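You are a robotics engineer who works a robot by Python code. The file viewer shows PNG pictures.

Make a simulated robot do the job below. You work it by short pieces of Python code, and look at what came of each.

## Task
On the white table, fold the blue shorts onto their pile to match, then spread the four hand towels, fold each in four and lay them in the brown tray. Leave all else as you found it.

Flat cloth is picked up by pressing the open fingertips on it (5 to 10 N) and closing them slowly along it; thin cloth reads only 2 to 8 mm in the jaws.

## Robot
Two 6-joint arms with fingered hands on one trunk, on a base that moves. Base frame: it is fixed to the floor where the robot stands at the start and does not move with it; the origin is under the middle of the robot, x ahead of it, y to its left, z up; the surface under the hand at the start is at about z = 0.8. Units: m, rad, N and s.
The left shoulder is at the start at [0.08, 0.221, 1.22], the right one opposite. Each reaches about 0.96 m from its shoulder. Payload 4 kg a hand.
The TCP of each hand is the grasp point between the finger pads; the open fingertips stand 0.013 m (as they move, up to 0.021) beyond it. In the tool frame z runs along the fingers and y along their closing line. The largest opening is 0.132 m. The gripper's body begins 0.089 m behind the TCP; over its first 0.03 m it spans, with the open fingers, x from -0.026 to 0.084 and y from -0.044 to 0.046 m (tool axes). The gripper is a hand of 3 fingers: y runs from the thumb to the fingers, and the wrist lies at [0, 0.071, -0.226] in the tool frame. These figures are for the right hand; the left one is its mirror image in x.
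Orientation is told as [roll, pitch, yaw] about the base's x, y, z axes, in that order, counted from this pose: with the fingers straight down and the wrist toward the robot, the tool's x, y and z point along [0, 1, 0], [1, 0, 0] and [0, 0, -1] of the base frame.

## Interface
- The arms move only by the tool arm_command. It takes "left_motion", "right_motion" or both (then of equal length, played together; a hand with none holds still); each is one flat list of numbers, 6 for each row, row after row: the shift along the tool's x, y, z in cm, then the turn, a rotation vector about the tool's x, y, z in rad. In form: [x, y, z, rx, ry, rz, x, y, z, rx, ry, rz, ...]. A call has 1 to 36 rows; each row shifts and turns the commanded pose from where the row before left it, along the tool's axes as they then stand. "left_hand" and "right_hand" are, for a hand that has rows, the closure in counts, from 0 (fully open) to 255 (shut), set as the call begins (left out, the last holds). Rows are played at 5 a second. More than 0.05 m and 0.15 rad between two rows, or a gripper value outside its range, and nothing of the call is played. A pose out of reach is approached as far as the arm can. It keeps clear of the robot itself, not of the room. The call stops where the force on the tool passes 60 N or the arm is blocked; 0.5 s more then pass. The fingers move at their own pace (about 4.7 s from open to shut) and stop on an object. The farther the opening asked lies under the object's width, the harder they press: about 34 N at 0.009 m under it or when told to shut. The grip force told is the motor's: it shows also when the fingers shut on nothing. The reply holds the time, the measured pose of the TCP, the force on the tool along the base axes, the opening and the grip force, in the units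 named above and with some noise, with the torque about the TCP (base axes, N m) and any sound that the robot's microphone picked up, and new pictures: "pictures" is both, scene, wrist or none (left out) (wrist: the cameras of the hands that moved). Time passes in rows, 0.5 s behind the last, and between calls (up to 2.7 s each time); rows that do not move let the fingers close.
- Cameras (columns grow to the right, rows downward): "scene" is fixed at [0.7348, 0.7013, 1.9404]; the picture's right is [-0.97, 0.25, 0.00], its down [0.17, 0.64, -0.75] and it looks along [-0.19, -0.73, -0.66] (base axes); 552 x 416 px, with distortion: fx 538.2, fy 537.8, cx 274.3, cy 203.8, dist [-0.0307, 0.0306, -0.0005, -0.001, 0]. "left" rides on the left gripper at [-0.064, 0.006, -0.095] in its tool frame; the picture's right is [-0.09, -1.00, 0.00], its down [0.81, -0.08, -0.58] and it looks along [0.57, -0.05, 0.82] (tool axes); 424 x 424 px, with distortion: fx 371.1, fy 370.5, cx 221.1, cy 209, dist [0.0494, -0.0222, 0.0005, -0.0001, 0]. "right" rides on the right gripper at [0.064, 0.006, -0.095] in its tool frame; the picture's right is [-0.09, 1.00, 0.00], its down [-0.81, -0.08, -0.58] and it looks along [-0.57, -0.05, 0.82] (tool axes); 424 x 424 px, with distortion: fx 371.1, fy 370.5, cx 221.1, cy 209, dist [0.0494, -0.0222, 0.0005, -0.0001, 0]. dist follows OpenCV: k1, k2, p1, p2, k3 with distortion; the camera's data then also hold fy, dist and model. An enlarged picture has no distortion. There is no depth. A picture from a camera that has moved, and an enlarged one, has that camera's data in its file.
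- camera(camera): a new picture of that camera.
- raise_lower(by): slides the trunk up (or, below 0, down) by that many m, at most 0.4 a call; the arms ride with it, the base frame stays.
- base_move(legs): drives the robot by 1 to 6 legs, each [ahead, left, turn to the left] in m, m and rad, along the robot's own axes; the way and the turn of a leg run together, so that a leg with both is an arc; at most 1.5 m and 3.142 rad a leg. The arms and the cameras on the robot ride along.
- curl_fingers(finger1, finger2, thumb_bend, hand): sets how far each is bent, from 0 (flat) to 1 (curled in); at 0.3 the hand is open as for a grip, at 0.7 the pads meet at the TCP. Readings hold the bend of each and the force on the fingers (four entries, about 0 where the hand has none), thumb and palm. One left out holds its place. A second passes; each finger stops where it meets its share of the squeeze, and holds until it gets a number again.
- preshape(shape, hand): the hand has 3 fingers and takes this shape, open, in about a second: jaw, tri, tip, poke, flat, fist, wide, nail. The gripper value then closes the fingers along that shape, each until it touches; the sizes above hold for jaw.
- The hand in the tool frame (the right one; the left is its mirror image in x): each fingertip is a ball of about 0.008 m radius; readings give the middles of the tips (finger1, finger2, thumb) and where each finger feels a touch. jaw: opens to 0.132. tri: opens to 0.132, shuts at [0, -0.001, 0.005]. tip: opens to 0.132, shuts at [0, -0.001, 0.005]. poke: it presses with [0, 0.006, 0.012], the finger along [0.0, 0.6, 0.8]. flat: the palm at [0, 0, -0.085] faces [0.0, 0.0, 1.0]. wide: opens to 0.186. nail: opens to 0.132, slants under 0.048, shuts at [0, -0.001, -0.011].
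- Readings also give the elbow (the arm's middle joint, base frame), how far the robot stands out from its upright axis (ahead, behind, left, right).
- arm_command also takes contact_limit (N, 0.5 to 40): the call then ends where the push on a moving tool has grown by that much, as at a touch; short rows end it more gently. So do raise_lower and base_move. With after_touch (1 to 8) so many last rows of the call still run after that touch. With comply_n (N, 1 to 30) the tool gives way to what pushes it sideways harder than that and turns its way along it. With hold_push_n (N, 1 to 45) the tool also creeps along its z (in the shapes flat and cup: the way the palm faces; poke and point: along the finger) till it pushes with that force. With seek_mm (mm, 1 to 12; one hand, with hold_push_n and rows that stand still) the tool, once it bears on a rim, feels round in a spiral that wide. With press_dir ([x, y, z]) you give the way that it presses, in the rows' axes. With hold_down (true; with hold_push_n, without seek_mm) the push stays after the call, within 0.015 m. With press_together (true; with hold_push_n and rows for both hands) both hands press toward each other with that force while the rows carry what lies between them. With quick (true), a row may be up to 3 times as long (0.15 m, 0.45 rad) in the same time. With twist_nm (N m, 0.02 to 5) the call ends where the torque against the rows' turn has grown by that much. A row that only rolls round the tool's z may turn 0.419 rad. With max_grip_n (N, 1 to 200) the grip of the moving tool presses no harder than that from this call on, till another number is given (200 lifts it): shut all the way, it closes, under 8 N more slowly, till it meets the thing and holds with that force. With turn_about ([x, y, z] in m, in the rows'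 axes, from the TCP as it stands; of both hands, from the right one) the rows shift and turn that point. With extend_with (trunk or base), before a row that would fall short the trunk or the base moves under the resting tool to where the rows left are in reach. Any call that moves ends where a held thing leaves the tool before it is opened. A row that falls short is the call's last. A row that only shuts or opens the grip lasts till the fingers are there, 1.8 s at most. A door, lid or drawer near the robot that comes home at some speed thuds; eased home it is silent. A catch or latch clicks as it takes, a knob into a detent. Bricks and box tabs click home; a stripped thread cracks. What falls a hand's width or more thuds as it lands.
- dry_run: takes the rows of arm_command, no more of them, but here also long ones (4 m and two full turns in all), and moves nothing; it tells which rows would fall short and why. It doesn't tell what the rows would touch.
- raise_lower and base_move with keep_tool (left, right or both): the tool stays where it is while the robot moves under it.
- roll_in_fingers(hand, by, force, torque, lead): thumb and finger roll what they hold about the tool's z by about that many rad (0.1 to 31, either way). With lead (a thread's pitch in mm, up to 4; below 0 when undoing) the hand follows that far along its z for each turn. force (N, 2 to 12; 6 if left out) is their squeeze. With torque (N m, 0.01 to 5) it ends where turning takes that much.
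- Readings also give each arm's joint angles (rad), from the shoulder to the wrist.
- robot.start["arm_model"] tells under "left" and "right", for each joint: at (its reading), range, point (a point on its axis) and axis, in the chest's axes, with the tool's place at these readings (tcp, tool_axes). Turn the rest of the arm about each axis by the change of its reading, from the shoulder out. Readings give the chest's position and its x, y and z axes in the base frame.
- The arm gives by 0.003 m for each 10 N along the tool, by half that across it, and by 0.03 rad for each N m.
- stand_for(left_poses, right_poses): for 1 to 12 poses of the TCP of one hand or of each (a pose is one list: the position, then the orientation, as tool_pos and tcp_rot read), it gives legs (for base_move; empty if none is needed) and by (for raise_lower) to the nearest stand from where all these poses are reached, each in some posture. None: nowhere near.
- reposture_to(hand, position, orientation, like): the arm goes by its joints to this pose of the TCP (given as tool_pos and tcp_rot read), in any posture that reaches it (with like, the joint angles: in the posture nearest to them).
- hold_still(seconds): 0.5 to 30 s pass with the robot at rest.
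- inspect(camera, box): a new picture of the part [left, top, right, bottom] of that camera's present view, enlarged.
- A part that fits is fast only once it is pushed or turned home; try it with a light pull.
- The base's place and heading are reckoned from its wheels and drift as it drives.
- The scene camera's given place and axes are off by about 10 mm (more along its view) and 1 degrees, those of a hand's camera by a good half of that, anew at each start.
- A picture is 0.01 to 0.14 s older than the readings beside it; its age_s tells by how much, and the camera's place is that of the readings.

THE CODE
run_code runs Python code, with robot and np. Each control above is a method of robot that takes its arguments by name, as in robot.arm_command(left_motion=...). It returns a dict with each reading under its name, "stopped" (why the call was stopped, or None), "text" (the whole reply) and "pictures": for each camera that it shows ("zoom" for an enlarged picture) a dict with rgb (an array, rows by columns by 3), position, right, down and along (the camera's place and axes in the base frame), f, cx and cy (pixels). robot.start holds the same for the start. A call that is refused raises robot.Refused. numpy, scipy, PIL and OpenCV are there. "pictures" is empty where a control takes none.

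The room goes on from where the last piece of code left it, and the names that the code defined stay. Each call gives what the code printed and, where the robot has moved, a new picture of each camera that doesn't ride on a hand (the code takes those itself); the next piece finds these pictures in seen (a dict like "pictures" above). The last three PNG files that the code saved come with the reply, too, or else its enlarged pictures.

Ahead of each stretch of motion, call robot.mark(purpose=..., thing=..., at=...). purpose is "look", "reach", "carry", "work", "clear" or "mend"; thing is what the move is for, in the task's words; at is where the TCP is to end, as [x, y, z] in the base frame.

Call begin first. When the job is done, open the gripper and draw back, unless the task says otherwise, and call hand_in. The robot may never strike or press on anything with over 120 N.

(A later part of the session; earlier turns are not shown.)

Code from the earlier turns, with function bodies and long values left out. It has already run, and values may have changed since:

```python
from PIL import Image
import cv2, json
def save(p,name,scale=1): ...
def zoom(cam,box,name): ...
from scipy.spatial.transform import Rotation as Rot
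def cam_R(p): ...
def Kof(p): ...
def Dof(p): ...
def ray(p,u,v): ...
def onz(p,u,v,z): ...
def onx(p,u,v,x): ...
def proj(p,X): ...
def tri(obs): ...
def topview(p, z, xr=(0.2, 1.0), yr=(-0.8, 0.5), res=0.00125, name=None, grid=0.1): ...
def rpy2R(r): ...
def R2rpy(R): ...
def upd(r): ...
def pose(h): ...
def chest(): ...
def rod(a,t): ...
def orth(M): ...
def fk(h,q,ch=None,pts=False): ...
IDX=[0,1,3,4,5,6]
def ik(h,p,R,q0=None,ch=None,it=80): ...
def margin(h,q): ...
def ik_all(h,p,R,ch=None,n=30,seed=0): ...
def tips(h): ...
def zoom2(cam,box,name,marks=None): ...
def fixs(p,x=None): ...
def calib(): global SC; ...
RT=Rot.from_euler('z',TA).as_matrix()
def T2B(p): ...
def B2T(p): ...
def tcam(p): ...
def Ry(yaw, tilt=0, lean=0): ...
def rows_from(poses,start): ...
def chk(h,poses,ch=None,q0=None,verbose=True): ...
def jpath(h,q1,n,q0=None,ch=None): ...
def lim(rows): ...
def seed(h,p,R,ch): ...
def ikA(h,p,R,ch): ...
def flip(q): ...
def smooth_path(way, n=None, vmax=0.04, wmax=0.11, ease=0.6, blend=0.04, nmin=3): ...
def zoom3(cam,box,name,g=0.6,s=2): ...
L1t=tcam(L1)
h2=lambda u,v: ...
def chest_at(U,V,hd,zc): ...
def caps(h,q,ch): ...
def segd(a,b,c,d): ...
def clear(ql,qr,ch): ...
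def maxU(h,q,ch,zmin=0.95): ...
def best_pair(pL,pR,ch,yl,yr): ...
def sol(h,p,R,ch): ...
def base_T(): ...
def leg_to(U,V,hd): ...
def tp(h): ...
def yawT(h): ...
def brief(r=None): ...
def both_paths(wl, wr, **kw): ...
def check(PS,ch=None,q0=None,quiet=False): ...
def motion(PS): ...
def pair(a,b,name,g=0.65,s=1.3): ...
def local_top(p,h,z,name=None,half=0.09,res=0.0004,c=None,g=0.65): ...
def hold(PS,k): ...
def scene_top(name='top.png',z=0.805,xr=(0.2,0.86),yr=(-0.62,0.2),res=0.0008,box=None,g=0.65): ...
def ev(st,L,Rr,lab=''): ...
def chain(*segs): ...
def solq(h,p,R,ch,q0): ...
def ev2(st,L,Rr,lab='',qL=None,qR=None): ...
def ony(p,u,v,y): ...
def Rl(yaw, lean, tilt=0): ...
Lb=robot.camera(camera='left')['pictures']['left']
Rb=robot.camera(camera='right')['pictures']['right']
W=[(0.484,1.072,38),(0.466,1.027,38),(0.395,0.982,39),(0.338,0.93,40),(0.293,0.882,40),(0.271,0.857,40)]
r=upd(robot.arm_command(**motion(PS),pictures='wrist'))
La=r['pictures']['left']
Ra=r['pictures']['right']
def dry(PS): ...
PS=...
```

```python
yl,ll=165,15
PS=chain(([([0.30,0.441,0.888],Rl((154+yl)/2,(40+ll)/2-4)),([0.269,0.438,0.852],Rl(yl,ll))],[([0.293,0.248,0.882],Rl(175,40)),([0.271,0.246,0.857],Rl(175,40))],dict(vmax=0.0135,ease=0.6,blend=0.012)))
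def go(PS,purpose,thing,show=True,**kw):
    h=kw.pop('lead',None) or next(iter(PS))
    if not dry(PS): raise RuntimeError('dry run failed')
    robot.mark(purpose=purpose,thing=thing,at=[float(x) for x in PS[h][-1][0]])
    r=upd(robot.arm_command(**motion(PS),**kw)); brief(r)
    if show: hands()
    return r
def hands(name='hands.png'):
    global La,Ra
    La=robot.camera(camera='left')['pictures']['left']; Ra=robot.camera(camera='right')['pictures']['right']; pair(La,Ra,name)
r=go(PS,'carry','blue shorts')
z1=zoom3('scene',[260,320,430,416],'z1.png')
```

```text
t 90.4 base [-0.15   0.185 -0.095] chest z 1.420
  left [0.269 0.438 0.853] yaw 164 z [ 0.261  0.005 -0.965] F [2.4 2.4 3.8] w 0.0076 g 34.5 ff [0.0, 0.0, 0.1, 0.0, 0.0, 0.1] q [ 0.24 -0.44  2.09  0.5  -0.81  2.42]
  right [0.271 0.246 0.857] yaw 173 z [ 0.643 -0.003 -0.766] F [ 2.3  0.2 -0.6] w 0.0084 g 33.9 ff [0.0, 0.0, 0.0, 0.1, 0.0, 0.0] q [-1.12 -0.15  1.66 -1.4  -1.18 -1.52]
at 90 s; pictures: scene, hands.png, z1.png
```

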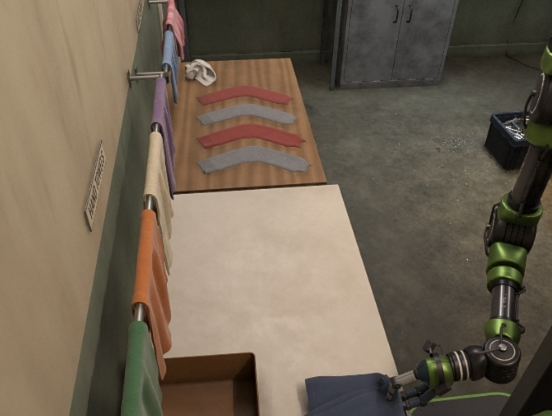

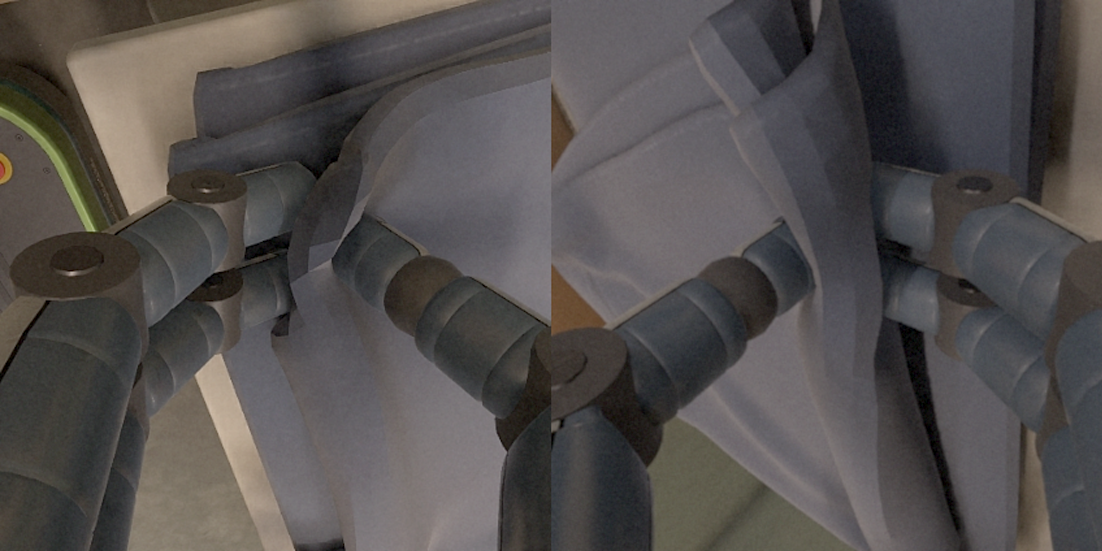

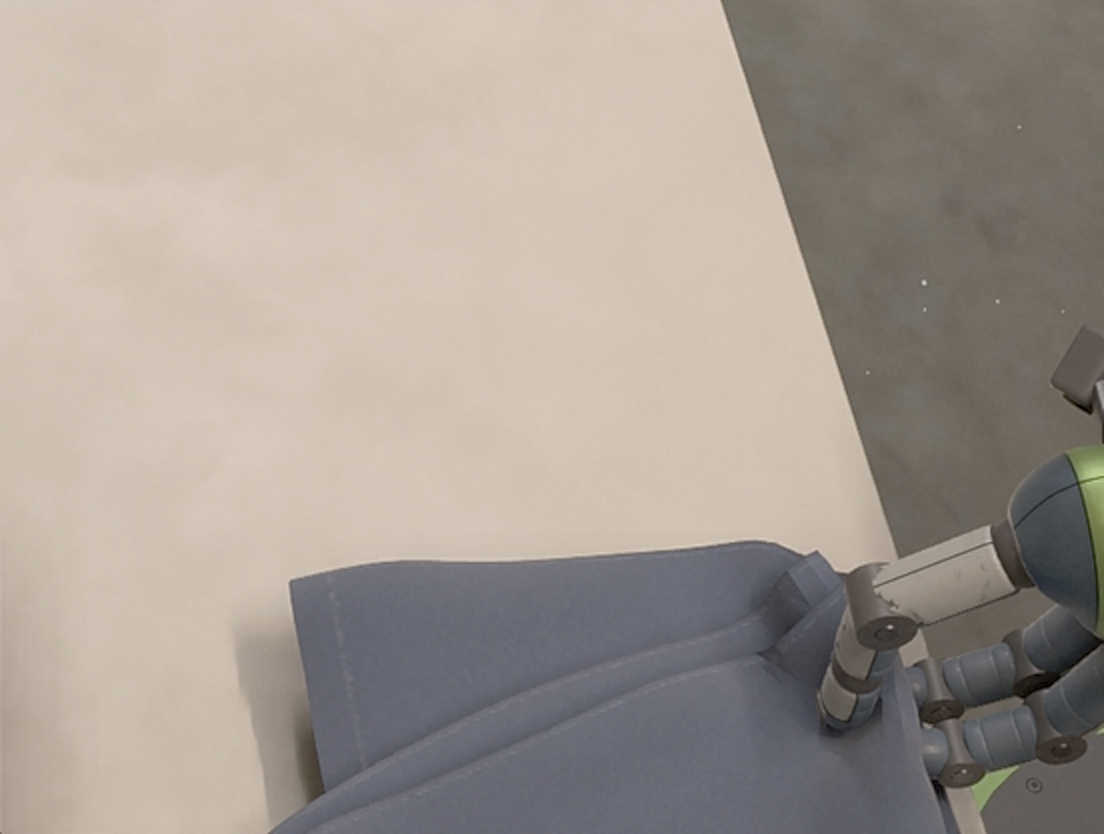

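```python
PS=chain(([([0.266,0.436,0.855],Rl(165,13))],[([0.250,0.246,0.862],Rl(175,38))],dict(n=7,ease=0.3)),
         ([([0.268,0.432,0.92],Rl(163,10)),([0.34,0.43,1.04],Rl(150,25))],[([0.245,0.246,0.92],Rl(175,36)),([0.33,0.23,1.04],Rl(160,30))],dict(vmax=0.025,ease=0.8)))
q=check(PS)
r=go(PS,'clear','blue shorts',left_hand=110,right_hand=130)
z1=zoom3('scene',[260,320,430,416],'z1.png')
```

```text
left n 18 err 0.0002 margin 0.17 dq 0.07 maxU 0.371 elbow 1.04 [ 0.225 -0.184  2.395  0.553 -1.252  2.407]
right n 18 err 0.0001 margin 0.48 dq 0.07 maxU 0.360 elbow 1.04 [-0.901  0.063  2.081 -1.023 -1.441 -2.078]
clearance min 0.074 at 12, end 0.074
t 94.5 base [-0.15   0.185 -0.095] chest z 1.420
  left [0.339 0.431 1.039] yaw 148 z [ 0.424 -0.004 -0.906] F [1.2 3.8 1.3] w 0.0749 g 0.1 ff [0.2, 0.0, 0.0, 0.1, 0.0, 0.0] q [ 0.24 -0.2   2.4   0.56 -1.25  2.4 ]
  right [0.33 0.23 1.04] yaw 157 z [ 0.498 -0.007 -0.867] F [ 0.7 -0.4 -0.4] w 0.0654 g 0.0 ff [0.0, 0.0, 0.0, 0.0, 0.0, 0.0] q [-0.91  0.06  2.09 -1.03 -1.45 -2.08]
at 95 s; pictures: scene, hands.png, z1.png
```

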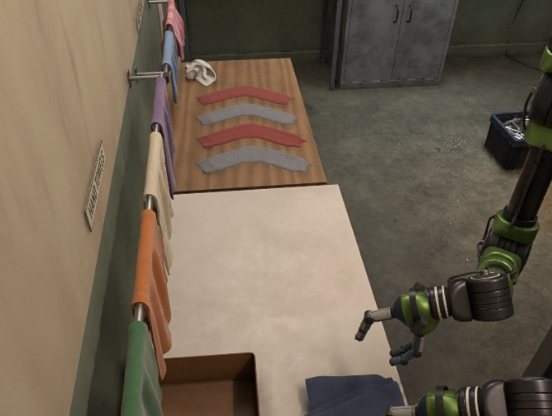

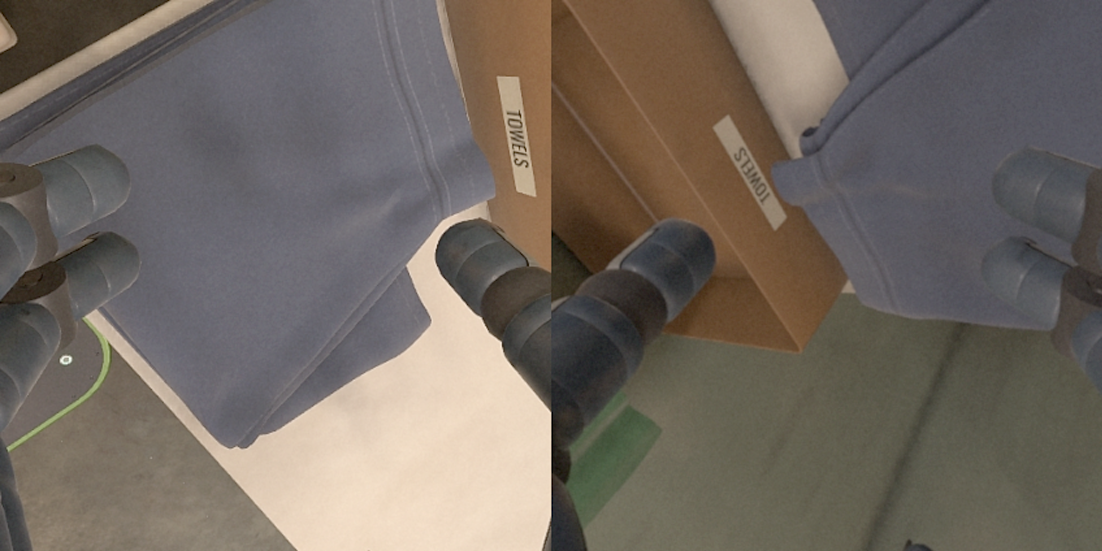

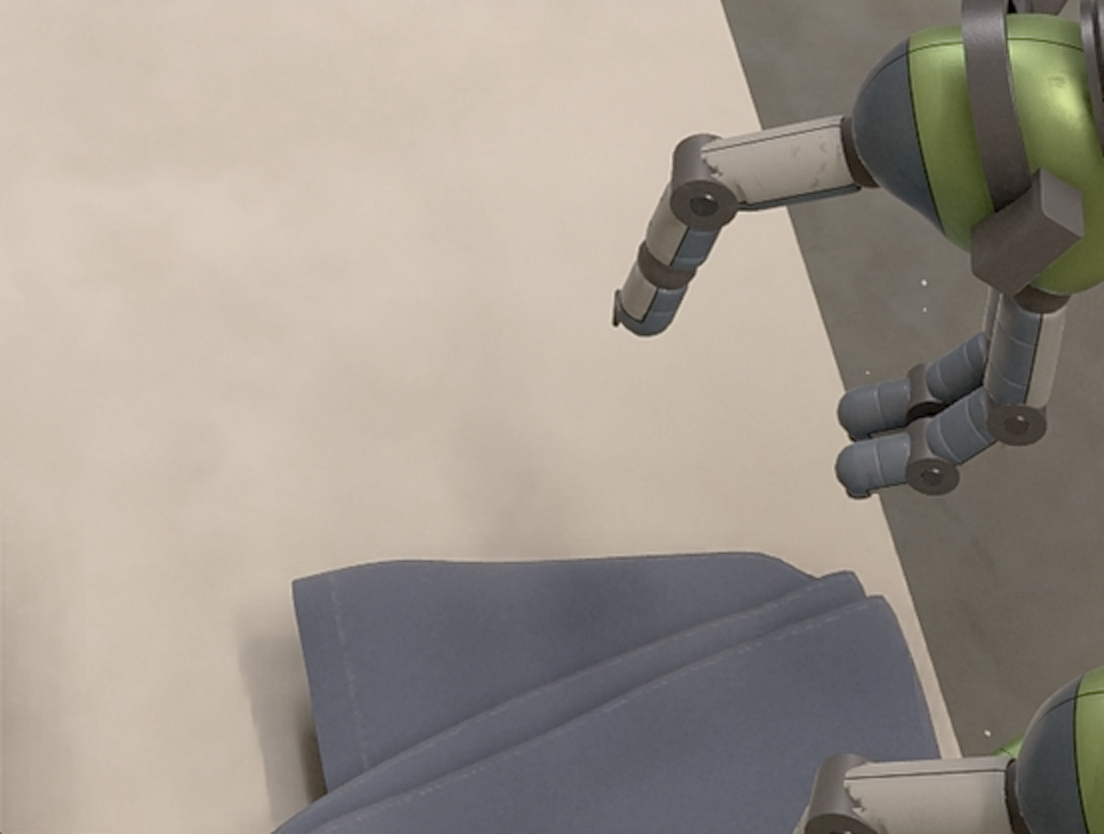

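```python
xr=(0.2,0.62);yr=(0.1,0.52)
a=topview(L1t,0.821,xr,yr,0.0008,grid=0.05); b=topview(tcam(La),0.845,xr,yr,0.0008,grid=0.05)
Image.fromarray((255*(np.concatenate([a,b],1)/255.)**0.65).astype(np.uint8)).save('top.png')
z2=zoom3('left',[280,90,424,234],'z2.png'); z3=zoom3('right',[130,60,290,260],'z3.png')
```

```text
at 95 s; pictures: top.png, z2.png, z3.png
```

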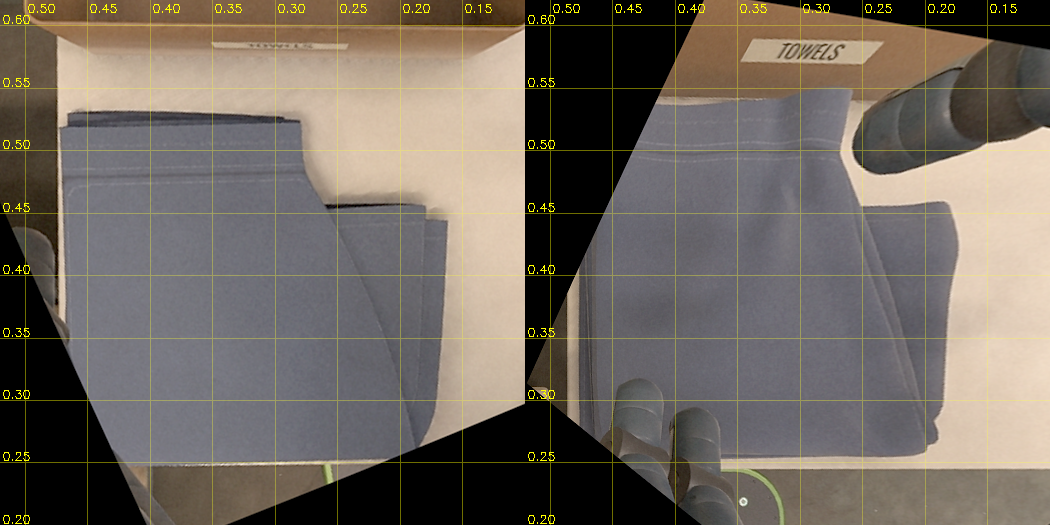

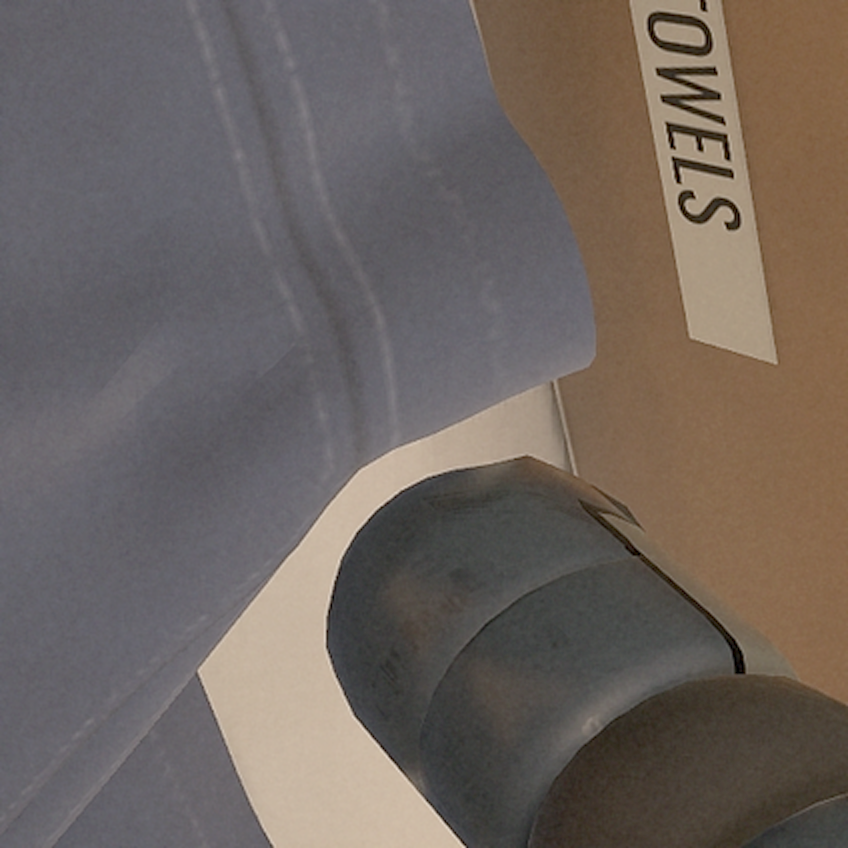

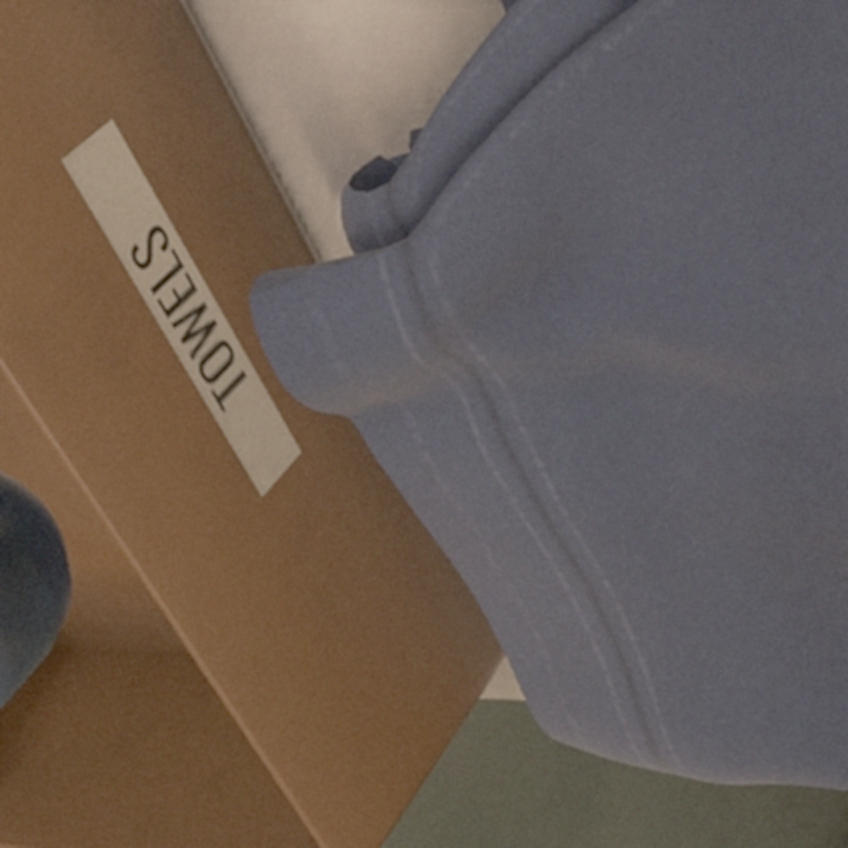

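```python
z3=zoom3('right',[165,70,240,160],'z3.png',g=0.5)
z2=zoom3('left',[295,120,385,230],'z2.png',g=0.5)
print('top corner',tri([(tcam(La),494/1.3,196/1.3),(tcam(Ra),(776-551)/1.3,163/1.3)]))
print('top seam',tri([(tcam(La),442/1.3,218/1.3),(tcam(Ra),(806-551)/1.3,156/1.3)]))
print('hem/edge',onz(tcam(Ra),(848-551)/1.3,75/1.3,0.83))
```

```text
top corner (array([0.525, 0.279, 0.866]), [array([-6.7,  0.5]), array([-5.7,  2. ])])
top seam (array([0.49 , 0.281, 0.86 ]), [array([ 1. , -0.1]), array([ 0.9, -0.3])])
hem/edge [0.452 0.245 0.83 ]
at 95 s; pictures: z3.png, z2.png
```

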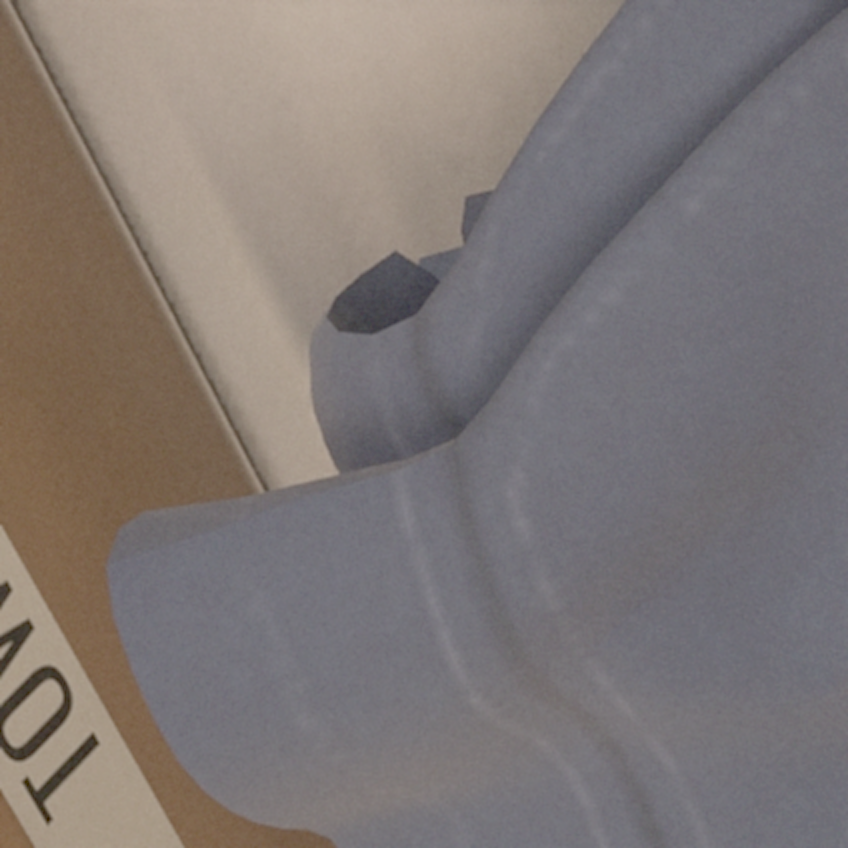

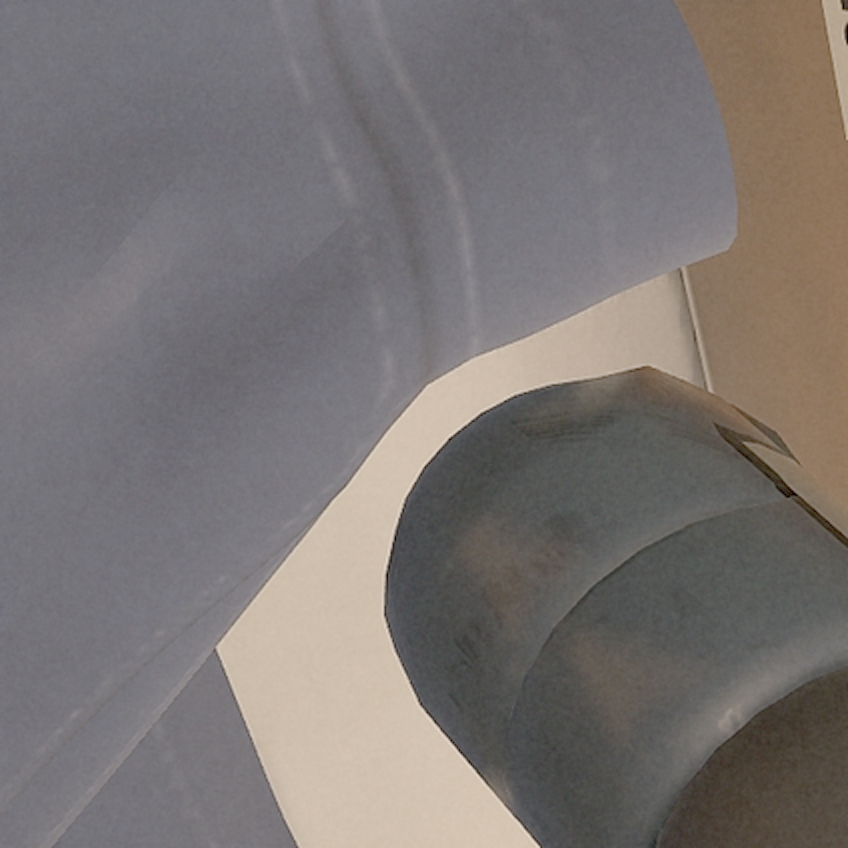

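```python
def up(p,name,g=0.6,s=2.4):
    im=cv2.resize(np.asarray(p['rgb']).astype(np.uint8),None,fx=s,fy=s,interpolation=cv2.INTER_CUBIC); Image.fromarray((255*(im/255.)**g).astype(np.uint8)).save(name)
def frontview(p,U,yr=(-0.62,0.6),zr=(0.85,1.35),res=0.0011):
    zs_=np.arange(zr[1],zr[0],-res); ys=np.arange(yr[1],yr[0],-res); Y,Z=np.meshgrid(ys,zs_)
    uv=proj(p,np.stack([np.full(Y.size,U),Y.ravel(),Z.ravel()],1)).astype(np.float32)
    im=cv2.remap(np.asarray(p['rgb']).astype(np.uint8),uv[:,0].reshape(Y.shape),uv[:,1].reshape(Y.shape),cv2.INTER_CUBIC); im=np.ascontiguousarray((255*(im/255.)**0.65).astype(np.uint8)); ov=im.copy()
    for z in np.arange(np.ceil(zr[0]/0.05)*0.05,zr[1],0.05):
        r_=int((zr[1]-z)/res); cv2.line(ov,(0,r_),(im.shape[1],r_),(255,255,0),1)
        for I in(im,ov): cv2.putText(I,'%.2f'%z,(2,r_-2),0,0.4,(255,255,0),1)
    for y in np.arange(np.ceil(yr[0]/0.05)*0.05,yr[1],0.05):
        c_=int((yr[1]-y)/res); cv2.line(ov,(c_,0),(c_,im.shape[0]),(255,255,0),1)
        for I in(im,ov): cv2.putText(I,'%.2f'%y,(c_+2,12),0,0.35,(255,255,0),1)
    return cv2.addWeighted(im,0.7,ov,0.3,0)
Image.fromarray(np.concatenate([frontview(tcam(Rb),0.755),frontview(tcam(Lb),0.755)],0)).save('front.png')
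zr1=zoom3('scene',[100,60,220,260],'z1.png'); zr2=zoom3('scene',[90,190,230,416],'z2.png')
```

```text
at 95 s; pictures: front.png, z1.png, z2.png
```

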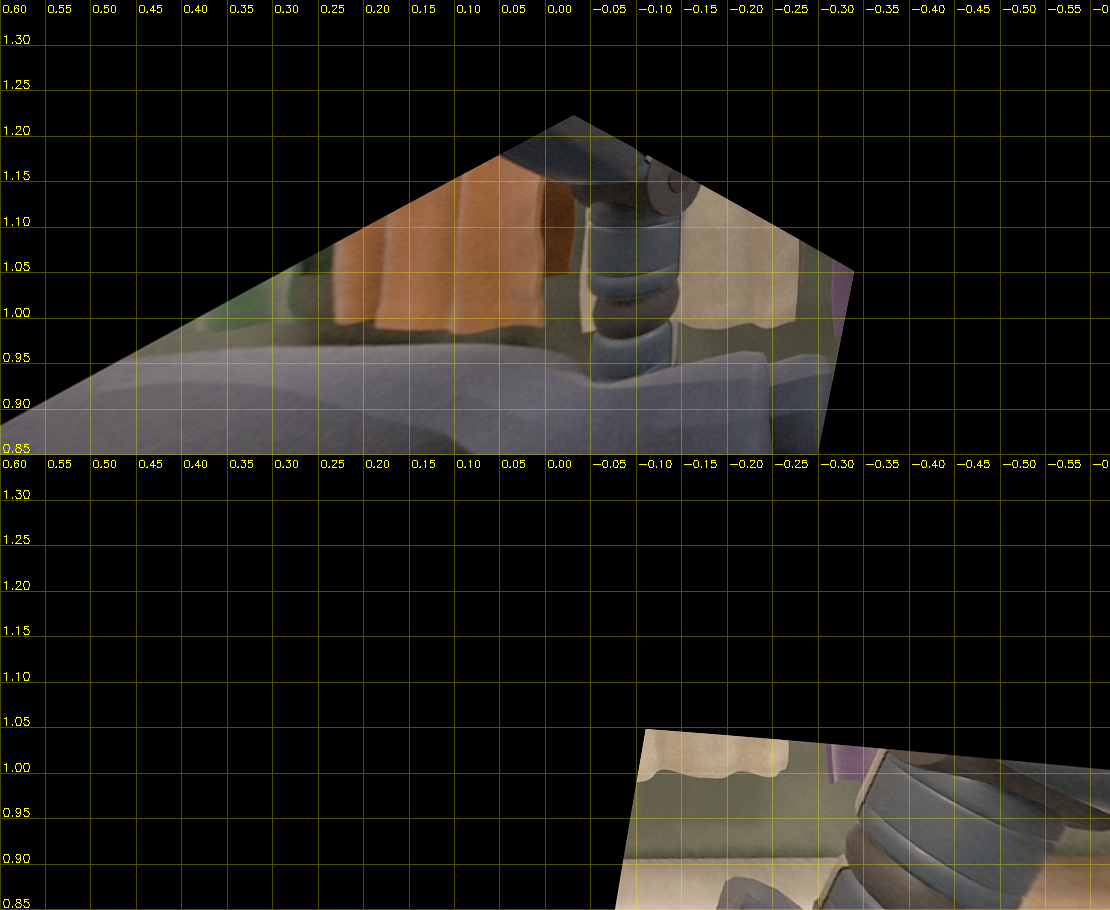

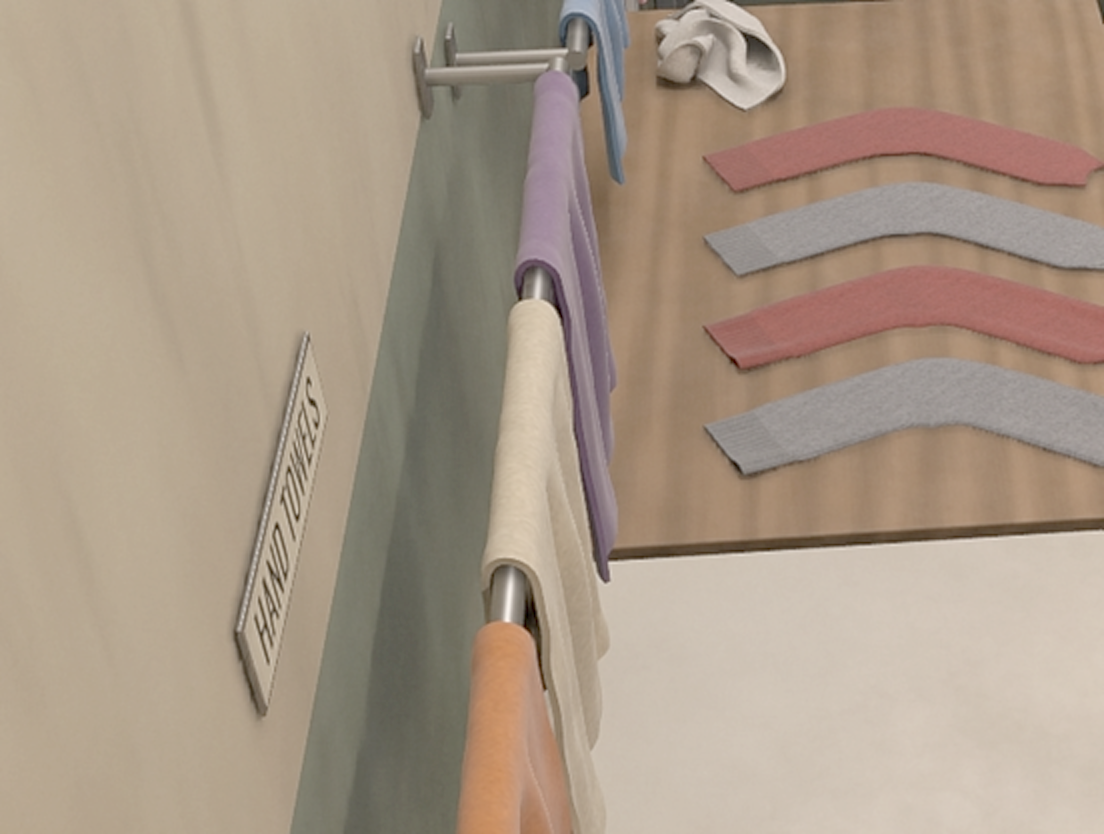

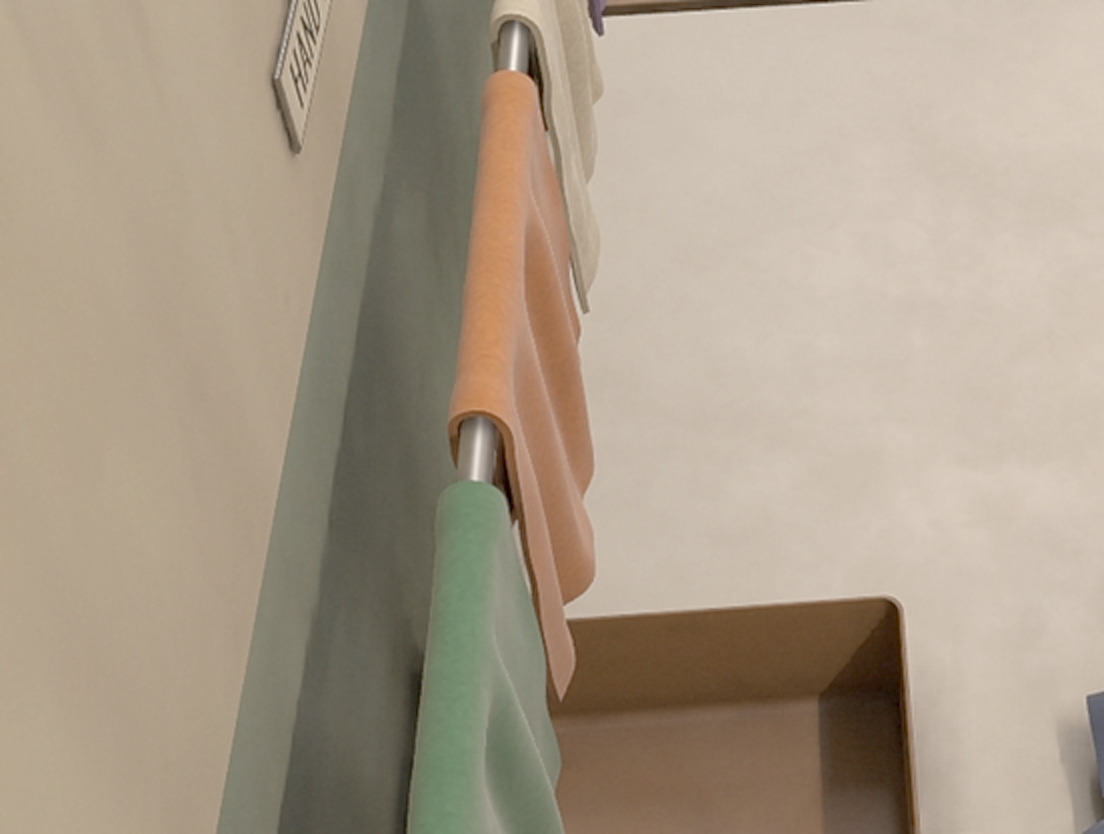

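```python
z1=zoom3('left',[0,0,150,110],'z1.png',g=0.5)
for z in [0.1,0.2,0.5,0.8]: print(z,onz(tcam(La),13,28,z),onz(tcam(La),2,2,z))
z2=zoom3('right',[0,230,424,424],'z2.png',g=0.6)
```

```text
0.1 [0.275 0.538 0.1  ] [0.288 0.587 0.1  ]
0.2 [0.28  0.533 0.2  ] [0.292 0.578 0.2  ]
0.5 [0.294 0.52  0.5  ] [0.302 0.55  0.5  ]
0.8 [0.308 0.506 0.8  ] [0.313 0.522 0.8  ]
at 95 s; pictures: z1.png, z2.png
```

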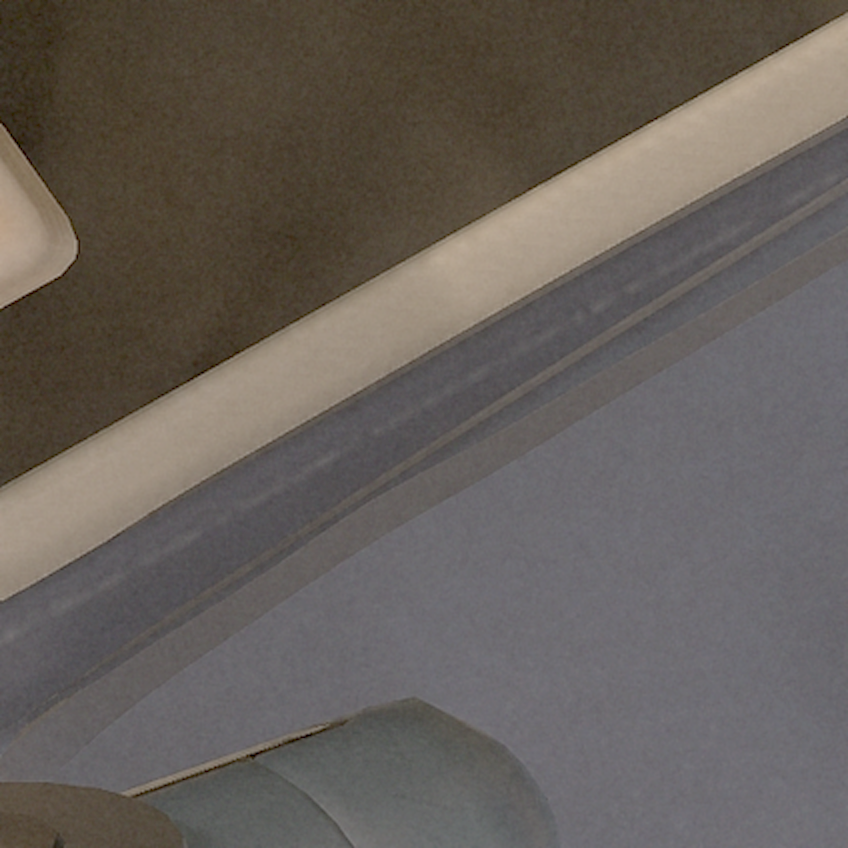

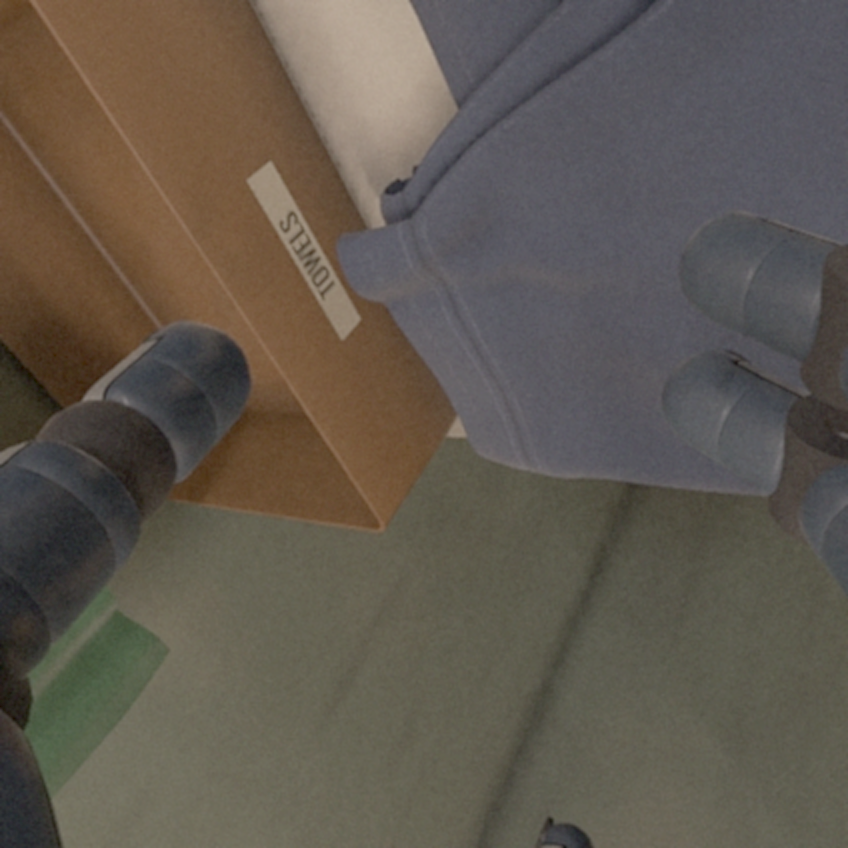

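```python
def Rg(h,phi,psi=45,a=50):
    ph,ps,a=np.radians([phi,psi,a]); n=np.array([1.,0,0]); d=np.cos(ps)*np.array([0,0,1.])+np.sin(ps)*np.array([0,-1. if h=='left' else 1.,0])
    z=np.cos(a)*n+np.sin(a)*d; y=-np.sin(a)*n+np.cos(a)*d
    return RT@Rot.from_euler('y',ph).as_matrix()@np.array([np.cross(y,z),y,z]).T
def ev3(lab,st,pl,RL,pr,RR,qq):
    c=chest_at(*st); a,ma=solq('left',pl,RL,c,qq['left']); b,mb=solq('right',pr,RR,c,qq['right']); qq['left']=a;qq['right']=b
    print('%-9s m %.2f %.2f cl %.3f'%(lab,ma,mb,clear(a,b,c)),a[IDX].round(2),b[IDX].round(2),'el',B2T(fk('left',a,c,True)[2][3]).round(2),B2T(fk('right',b,c,True)[2][3]).round(2),'mU %.2f %.2f'%(maxU('left',a,c,0.98),maxU('right',b,c,0.98)))
for zc in [1.36]:
    qq={'left':np.array([0,0.2,0,1.5,0,-0.6,-0.5]),'right':np.array([0,0.2,0,1.5,0,-0.6,-0.5])}
    st=(-0.06,0.13,0,zc)
    ev3('green',st,[0.755,0.50,1.01],Rg('left',32,35),[0.755,0.305,1.01],Rg('right',32,45),qq)
    ev3('mid',st,[0.62,0.45,1.3],Rg('left',32,35),[0.62,0.255,1.3],Rg('right',32,45),qq)
    ev3('top',st,[0.62,0.40,1.66],Rg('left',12,35),[0.62,0.205,1.66],Rg('right',12,45),qq)
    c=-0.15; st=(-0.03,c,0,zc)
    ev3('hang',st,[0.71,c+0.1,1.30],Rg('left',45),[0.71,c-0.1,1.30],Rg('right',45),qq)
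    ev3('lay',st,[0.45,c+0.1,1.03],Rg('left',65),[0.45,c-0.1,1.03],Rg('right',65),qq)
    ev3('lay2',st,[0.32,c+0.1,0.90],Rg('left',80),[0.32,c-0.1,0.90],Rg('right',80),qq)
    ev3('near',st,[0.225,c+0.1,0.81],Rg('left',90),[0.225,c-0.1,0.81],Rg('right',90),qq)
    ev3('apex',st,[0.44,c+0.1,0.98],Rg('left',80),[0.44,c-0.1,0.98],Rg('right',80),qq)
    ev3('far',st,[0.65,c+0.1,0.835],Rg('left',110),[0.65,c-0.1,0.835],Rg('right',110),qq)
    ev3('iron',st,[0.70,c+0.1,0.84],Rg('left',95),[0.70,c-0.1,0.84],Rg('right',95),qq)
    qq={'left':np.array([0,0.2,0,1.5,0.5,-1.2,2.]),'right':np.array([0,0.2,0,1.5,0.5,-1.2,2.])}
    ev3('pinch2',st,[0.65,c,0.82],Ry(95),[0.49,c,0.82],Ry(-92),qq)
    ev3('lift2',st,[0.62,c+0.06,1.0],Ry(130,0,20),[0.50,c-0.05,1.0],Ry(-55,0,-30),qq)
    st=(-0.03,0.12,20,zc)
    ev3('carry',st,[0.66,0.38,1.05],Rl(170,45),[0.66,0.22,1.05],Rl(-5,45),qq)
    ev3('tray0',st,[0.77,0.38,0.92],Rl(170,40),[0.77,0.22,0.92],Rl(-5,40),qq)
    ev3('tray1',st,[0.70,0.38,0.83],Rl(170,22),[0.70,0.22,0.83],Rl(-5,22),qq)
```

```text
green     m 1.06 0.81 cl 0.135 [ 0.41  0.51  1.1   0.81 -0.68 -1.47] [-0.53  0.68  0.85 -0.74 -0.54  0.12] el [0.22 0.44 1.05] [0.24 0.04 1.09] mU 0.78 0.78
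mid       m 0.45 0.56 cl 0.135 [ 0.43  0.48  2.12  0.49 -1.5  -0.83] [-0.58  0.58  1.95 -0.41 -1.45 -0.47] el [0.2  0.44 1.04] [0.22 0.04 1.07] mU 0.64 0.64
top       m 0.38 0.45 cl 0.135 [ 0.3   1.19  1.93  0.4  -1.62 -0.6 ] [-0.48  1.24  1.79 -0.36 -1.56 -0.73] el [0.36 0.46 1.26] [0.34 0.08 1.28] mU 0.64 0.65
hang      m 0.27 0.27 cl 0.142 [-0.07  0.68  1.97  0.07 -1.74 -0.72] [-0.07  0.68  1.97  0.07 -1.74 -0.72] el [0.31 0.05 1.09] [ 0.31 -0.35  1.09] mU 0.73 0.73
lay       m 0.08 0.08 cl 0.142 [-0.13 -0.24  2.48  0.05 -1.68 -0.66] [-0.13 -0.24  2.48  0.06 -1.68 -0.66] el [-0.    0.08  0.99] [-0.   -0.38  0.99] mU 0.47 0.47
lay2      m 0.13 0.13 cl 0.142 [-0.21 -0.62  2.44  0.06 -1.5  -0.59] [-0.2  -0.62  2.44  0.06 -1.5  -0.59] el [-0.14  0.11  1.03] [-0.14 -0.41  1.03] mU 0.30 0.30
near      m 0.27 0.27 cl 0.142 [-0.34 -0.81  2.3   0.08 -1.34 -0.46] [-0.33 -0.81  2.3   0.08 -1.34 -0.46] el [-0.18  0.15  1.07] [-0.18 -0.45  1.07] mU 0.19 0.19
apex      m 0.10 0.10 cl 0.142 [-0.12 -0.17  2.38  0.09 -1.91 -0.64] [-0.11 -0.17  2.38  0.1  -1.91 -0.64] el [0.02 0.07 0.98] [ 0.02 -0.37  0.98] mU 0.47 0.47
far       m 0.17 0.17 cl 0.142 [-0.05  0.6   1.02  0.14 -1.84 -0.69] [-0.05  0.6   1.02  0.14 -1.84 -0.69] el [0.29 0.06 1.07] [ 0.29 -0.36  1.07] mU 0.69 0.69
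iron      m 0.43 0.43 cl 0.142 [-0.05  0.58  1.03  0.12 -1.57 -0.72] [-0.05  0.58  1.03  0.12 -1.57 -0.72] el [0.28 0.06 1.07] [ 0.28 -0.36  1.07] mU 0.68 0.68
pinch2    m 0.70 0.48 cl 0.029 [-0.25  0.72  0.78  0.68 -1.31  1.79] [-0.33  0.23  1.57  0.65 -1.52  2.  ] el [0.32 0.   1.1 ] [ 0.16 -0.33  1.  ] mU 0.70 0.55
lift2     m 0.50 -1.00 cl -0.009 [-0.11  0.39  1.77  0.67 -1.33  2.51] [-0.46  0.44  1.87  0.24 -2.01  1.58] el [0.22 0.05 1.03] [ 0.22 -0.28  1.04] mU 0.67 0.59
carry     m 0.26 -1.00 cl 0.024 [-0.27  0.37  1.72  0.32 -0.64  2.74] [-0.22  0.56  1.74  0.   -2.01  0.63] el [0.14 0.37 1.02] [0.31 0.06 1.06] mU 0.69 0.71
tray0     m 0.81 0.27 cl 0.030 [-0.29  0.68  0.87  0.82 -0.24  2.19] [-0.11  0.74  1.01  0.05 -1.73  0.53] el [0.23 0.37 1.09] [0.37 0.06 1.11] mU 0.75 0.75
tray1     m 0.38 0.22 cl 0.030 [-0.28  0.61  0.88  0.39 -0.46  2.62] [-0.1   0.76  0.77  0.19 -1.79  0.55] el [0.21 0.37 1.08] [0.37 0.06 1.12] mU 0.70 0.74
at 95 s; pictures: none, as the robot has not moved
```

```python
robot.mark(purpose='reach',thing='blue shorts',at=list(T2B([0.42,0.175,0.98])))
r=upd(robot.base_move(legs=[leg_to(-0.06,0.135,0)])); 
r=upd(robot.raise_lower(by=-0.06)); brief(r)
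hands(); Lc,Rc=La,Ra
z3=zoom3('right',[150,100,310,300],'z3.png',g=0.55)
```

```text
t 98.0 base [-0.057  0.135  0.134] chest z 1.360
  left [0.431 0.38  0.98 ] yaw 148 z [ 0.424 -0.    -0.906] F [1.6 4.5 1.9] w 0.0749 g 0.1 ff [0.1, 0.1, 0.2, 0.0, 0.0, 0.0] q [ 0.23 -0.19  2.41  0.56 -1.25  2.4 ]
  right [0.422 0.18  0.98 ] yaw 157 z [ 0.5   -0.004 -0.866] F [ 0.8 -0.9 -0.1] w 0.0654 g 0.1 ff [0.0, 0.0, 0.0, 0.0, 0.1, 0.0] q [-0.91  0.06  2.09 -1.03 -1.45 -2.08]
at 98 s; pictures: scene, hands.png, z3.png
```

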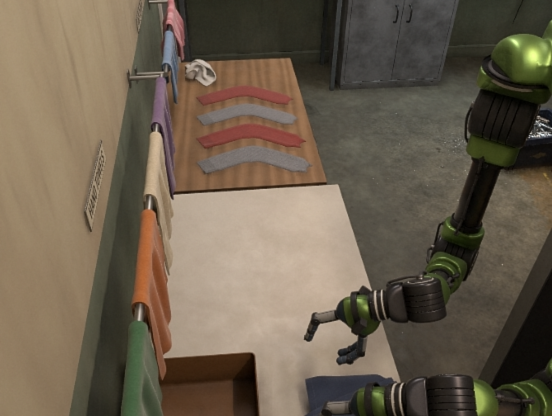

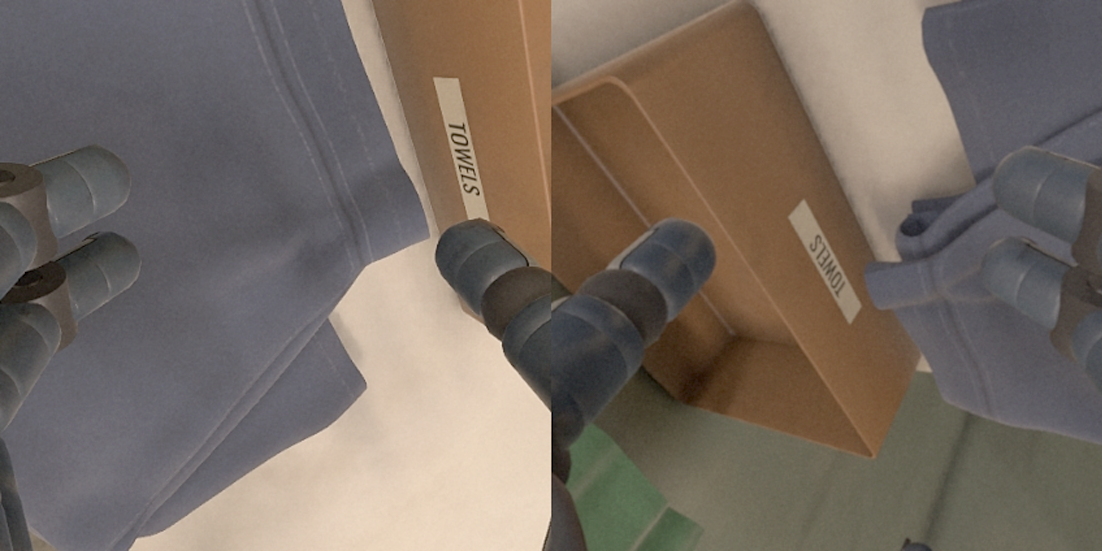

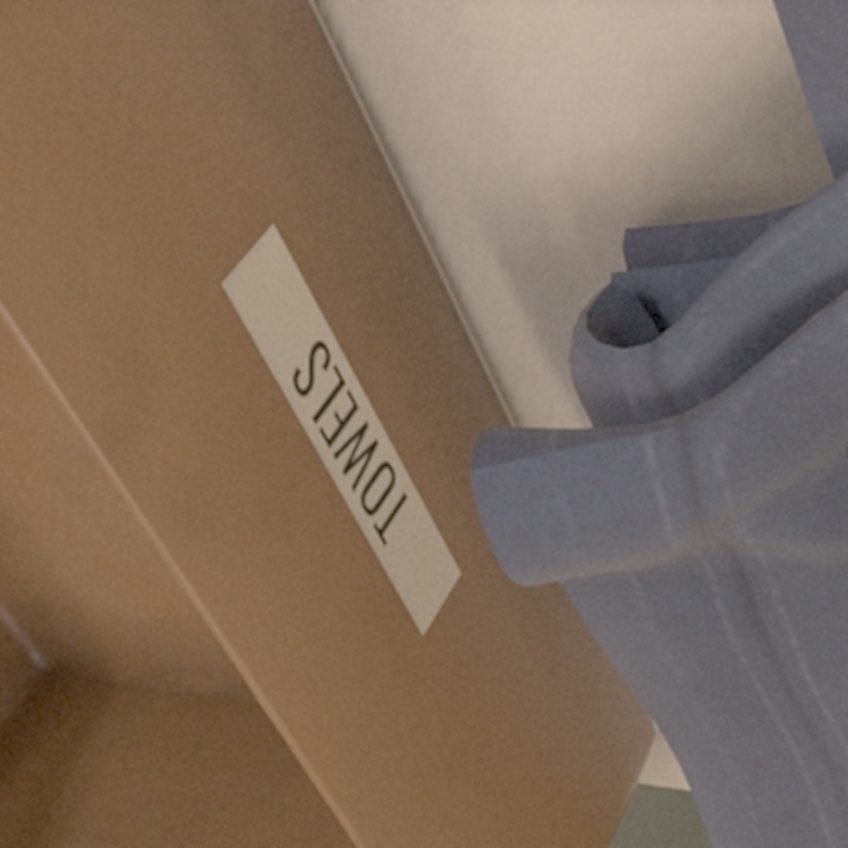

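```python
Rprev=dict(tcam(Rc)); Rprev['position']=Rprev['position']+np.array([-0.092,0.05,0.06])
print('loop',tri([(tcam(z3),*h2(622,315)),(Rprev,197.8,101.3)]))
for z in [0.83,0.835,0.84,0.845]: print(z,onz(tcam(z3),*h2(622,315),z))
print('pile corner',onz(tcam(z3),*h2(612,273),0.821),'layer edge',onz(tcam(z3),*h2(740,255),0.84))
def thumb_pose(X,R,half=0.0345): return np.array(X)-B2T(R@np.array([0,-half,0.0045])),R
Rf=Rg('right',90,88,48)
PS=chain(([([0.46,0.40,1.03],Rl(100,35)),([0.50,0.44,1.04],Rl(50,50))],[([0.44,0.19,0.95],Rl(120,10)@np.eye(3)),thumb_pose([0.485,0.225,0.842],Rf)],dict(vmax=0.02,wmax=0.11)))
q=check(PS); print(dry(PS))
```

```text
loop (array([0.497, 0.272, 0.84 ]), [array([ 0.8, -0.8]), array([-0.3,  0.3])])
0.83 [0.504 0.28  0.83 ]
0.835 [0.501 0.276 0.835]
0.84 [0.497 0.272 0.84 ]
0.845 [0.494 0.269 0.845]
pile corner [0.509 0.276 0.821] layer edge [0.47  0.262 0.84 ]
left n 21 err 0.0416 margin 0.00 dq 0.11 maxU 0.542 elbow 0.98 [ 0.395  0.167  2.223  0.741 -2.007  0.728]
right n 21 err 0.0045 margin 0.00 dq 0.12 maxU 0.545 elbow 0.99 [-0.43   0.351  1.483  0.129 -1.771 -1.075]
clearance min 0.039 at 8, end 0.192
dry: ['left hand would fall short: row 17, 20 (row 17: joint 5 at its end (1 is at the shoulder); short by 0.003 m and 0.052 rad; the last pose is in reach with the trunk moved by 0.05 m; with extend_with the robot looks for a place from which the rows are in reach)']
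False
at 98 s; pictures: scene
```

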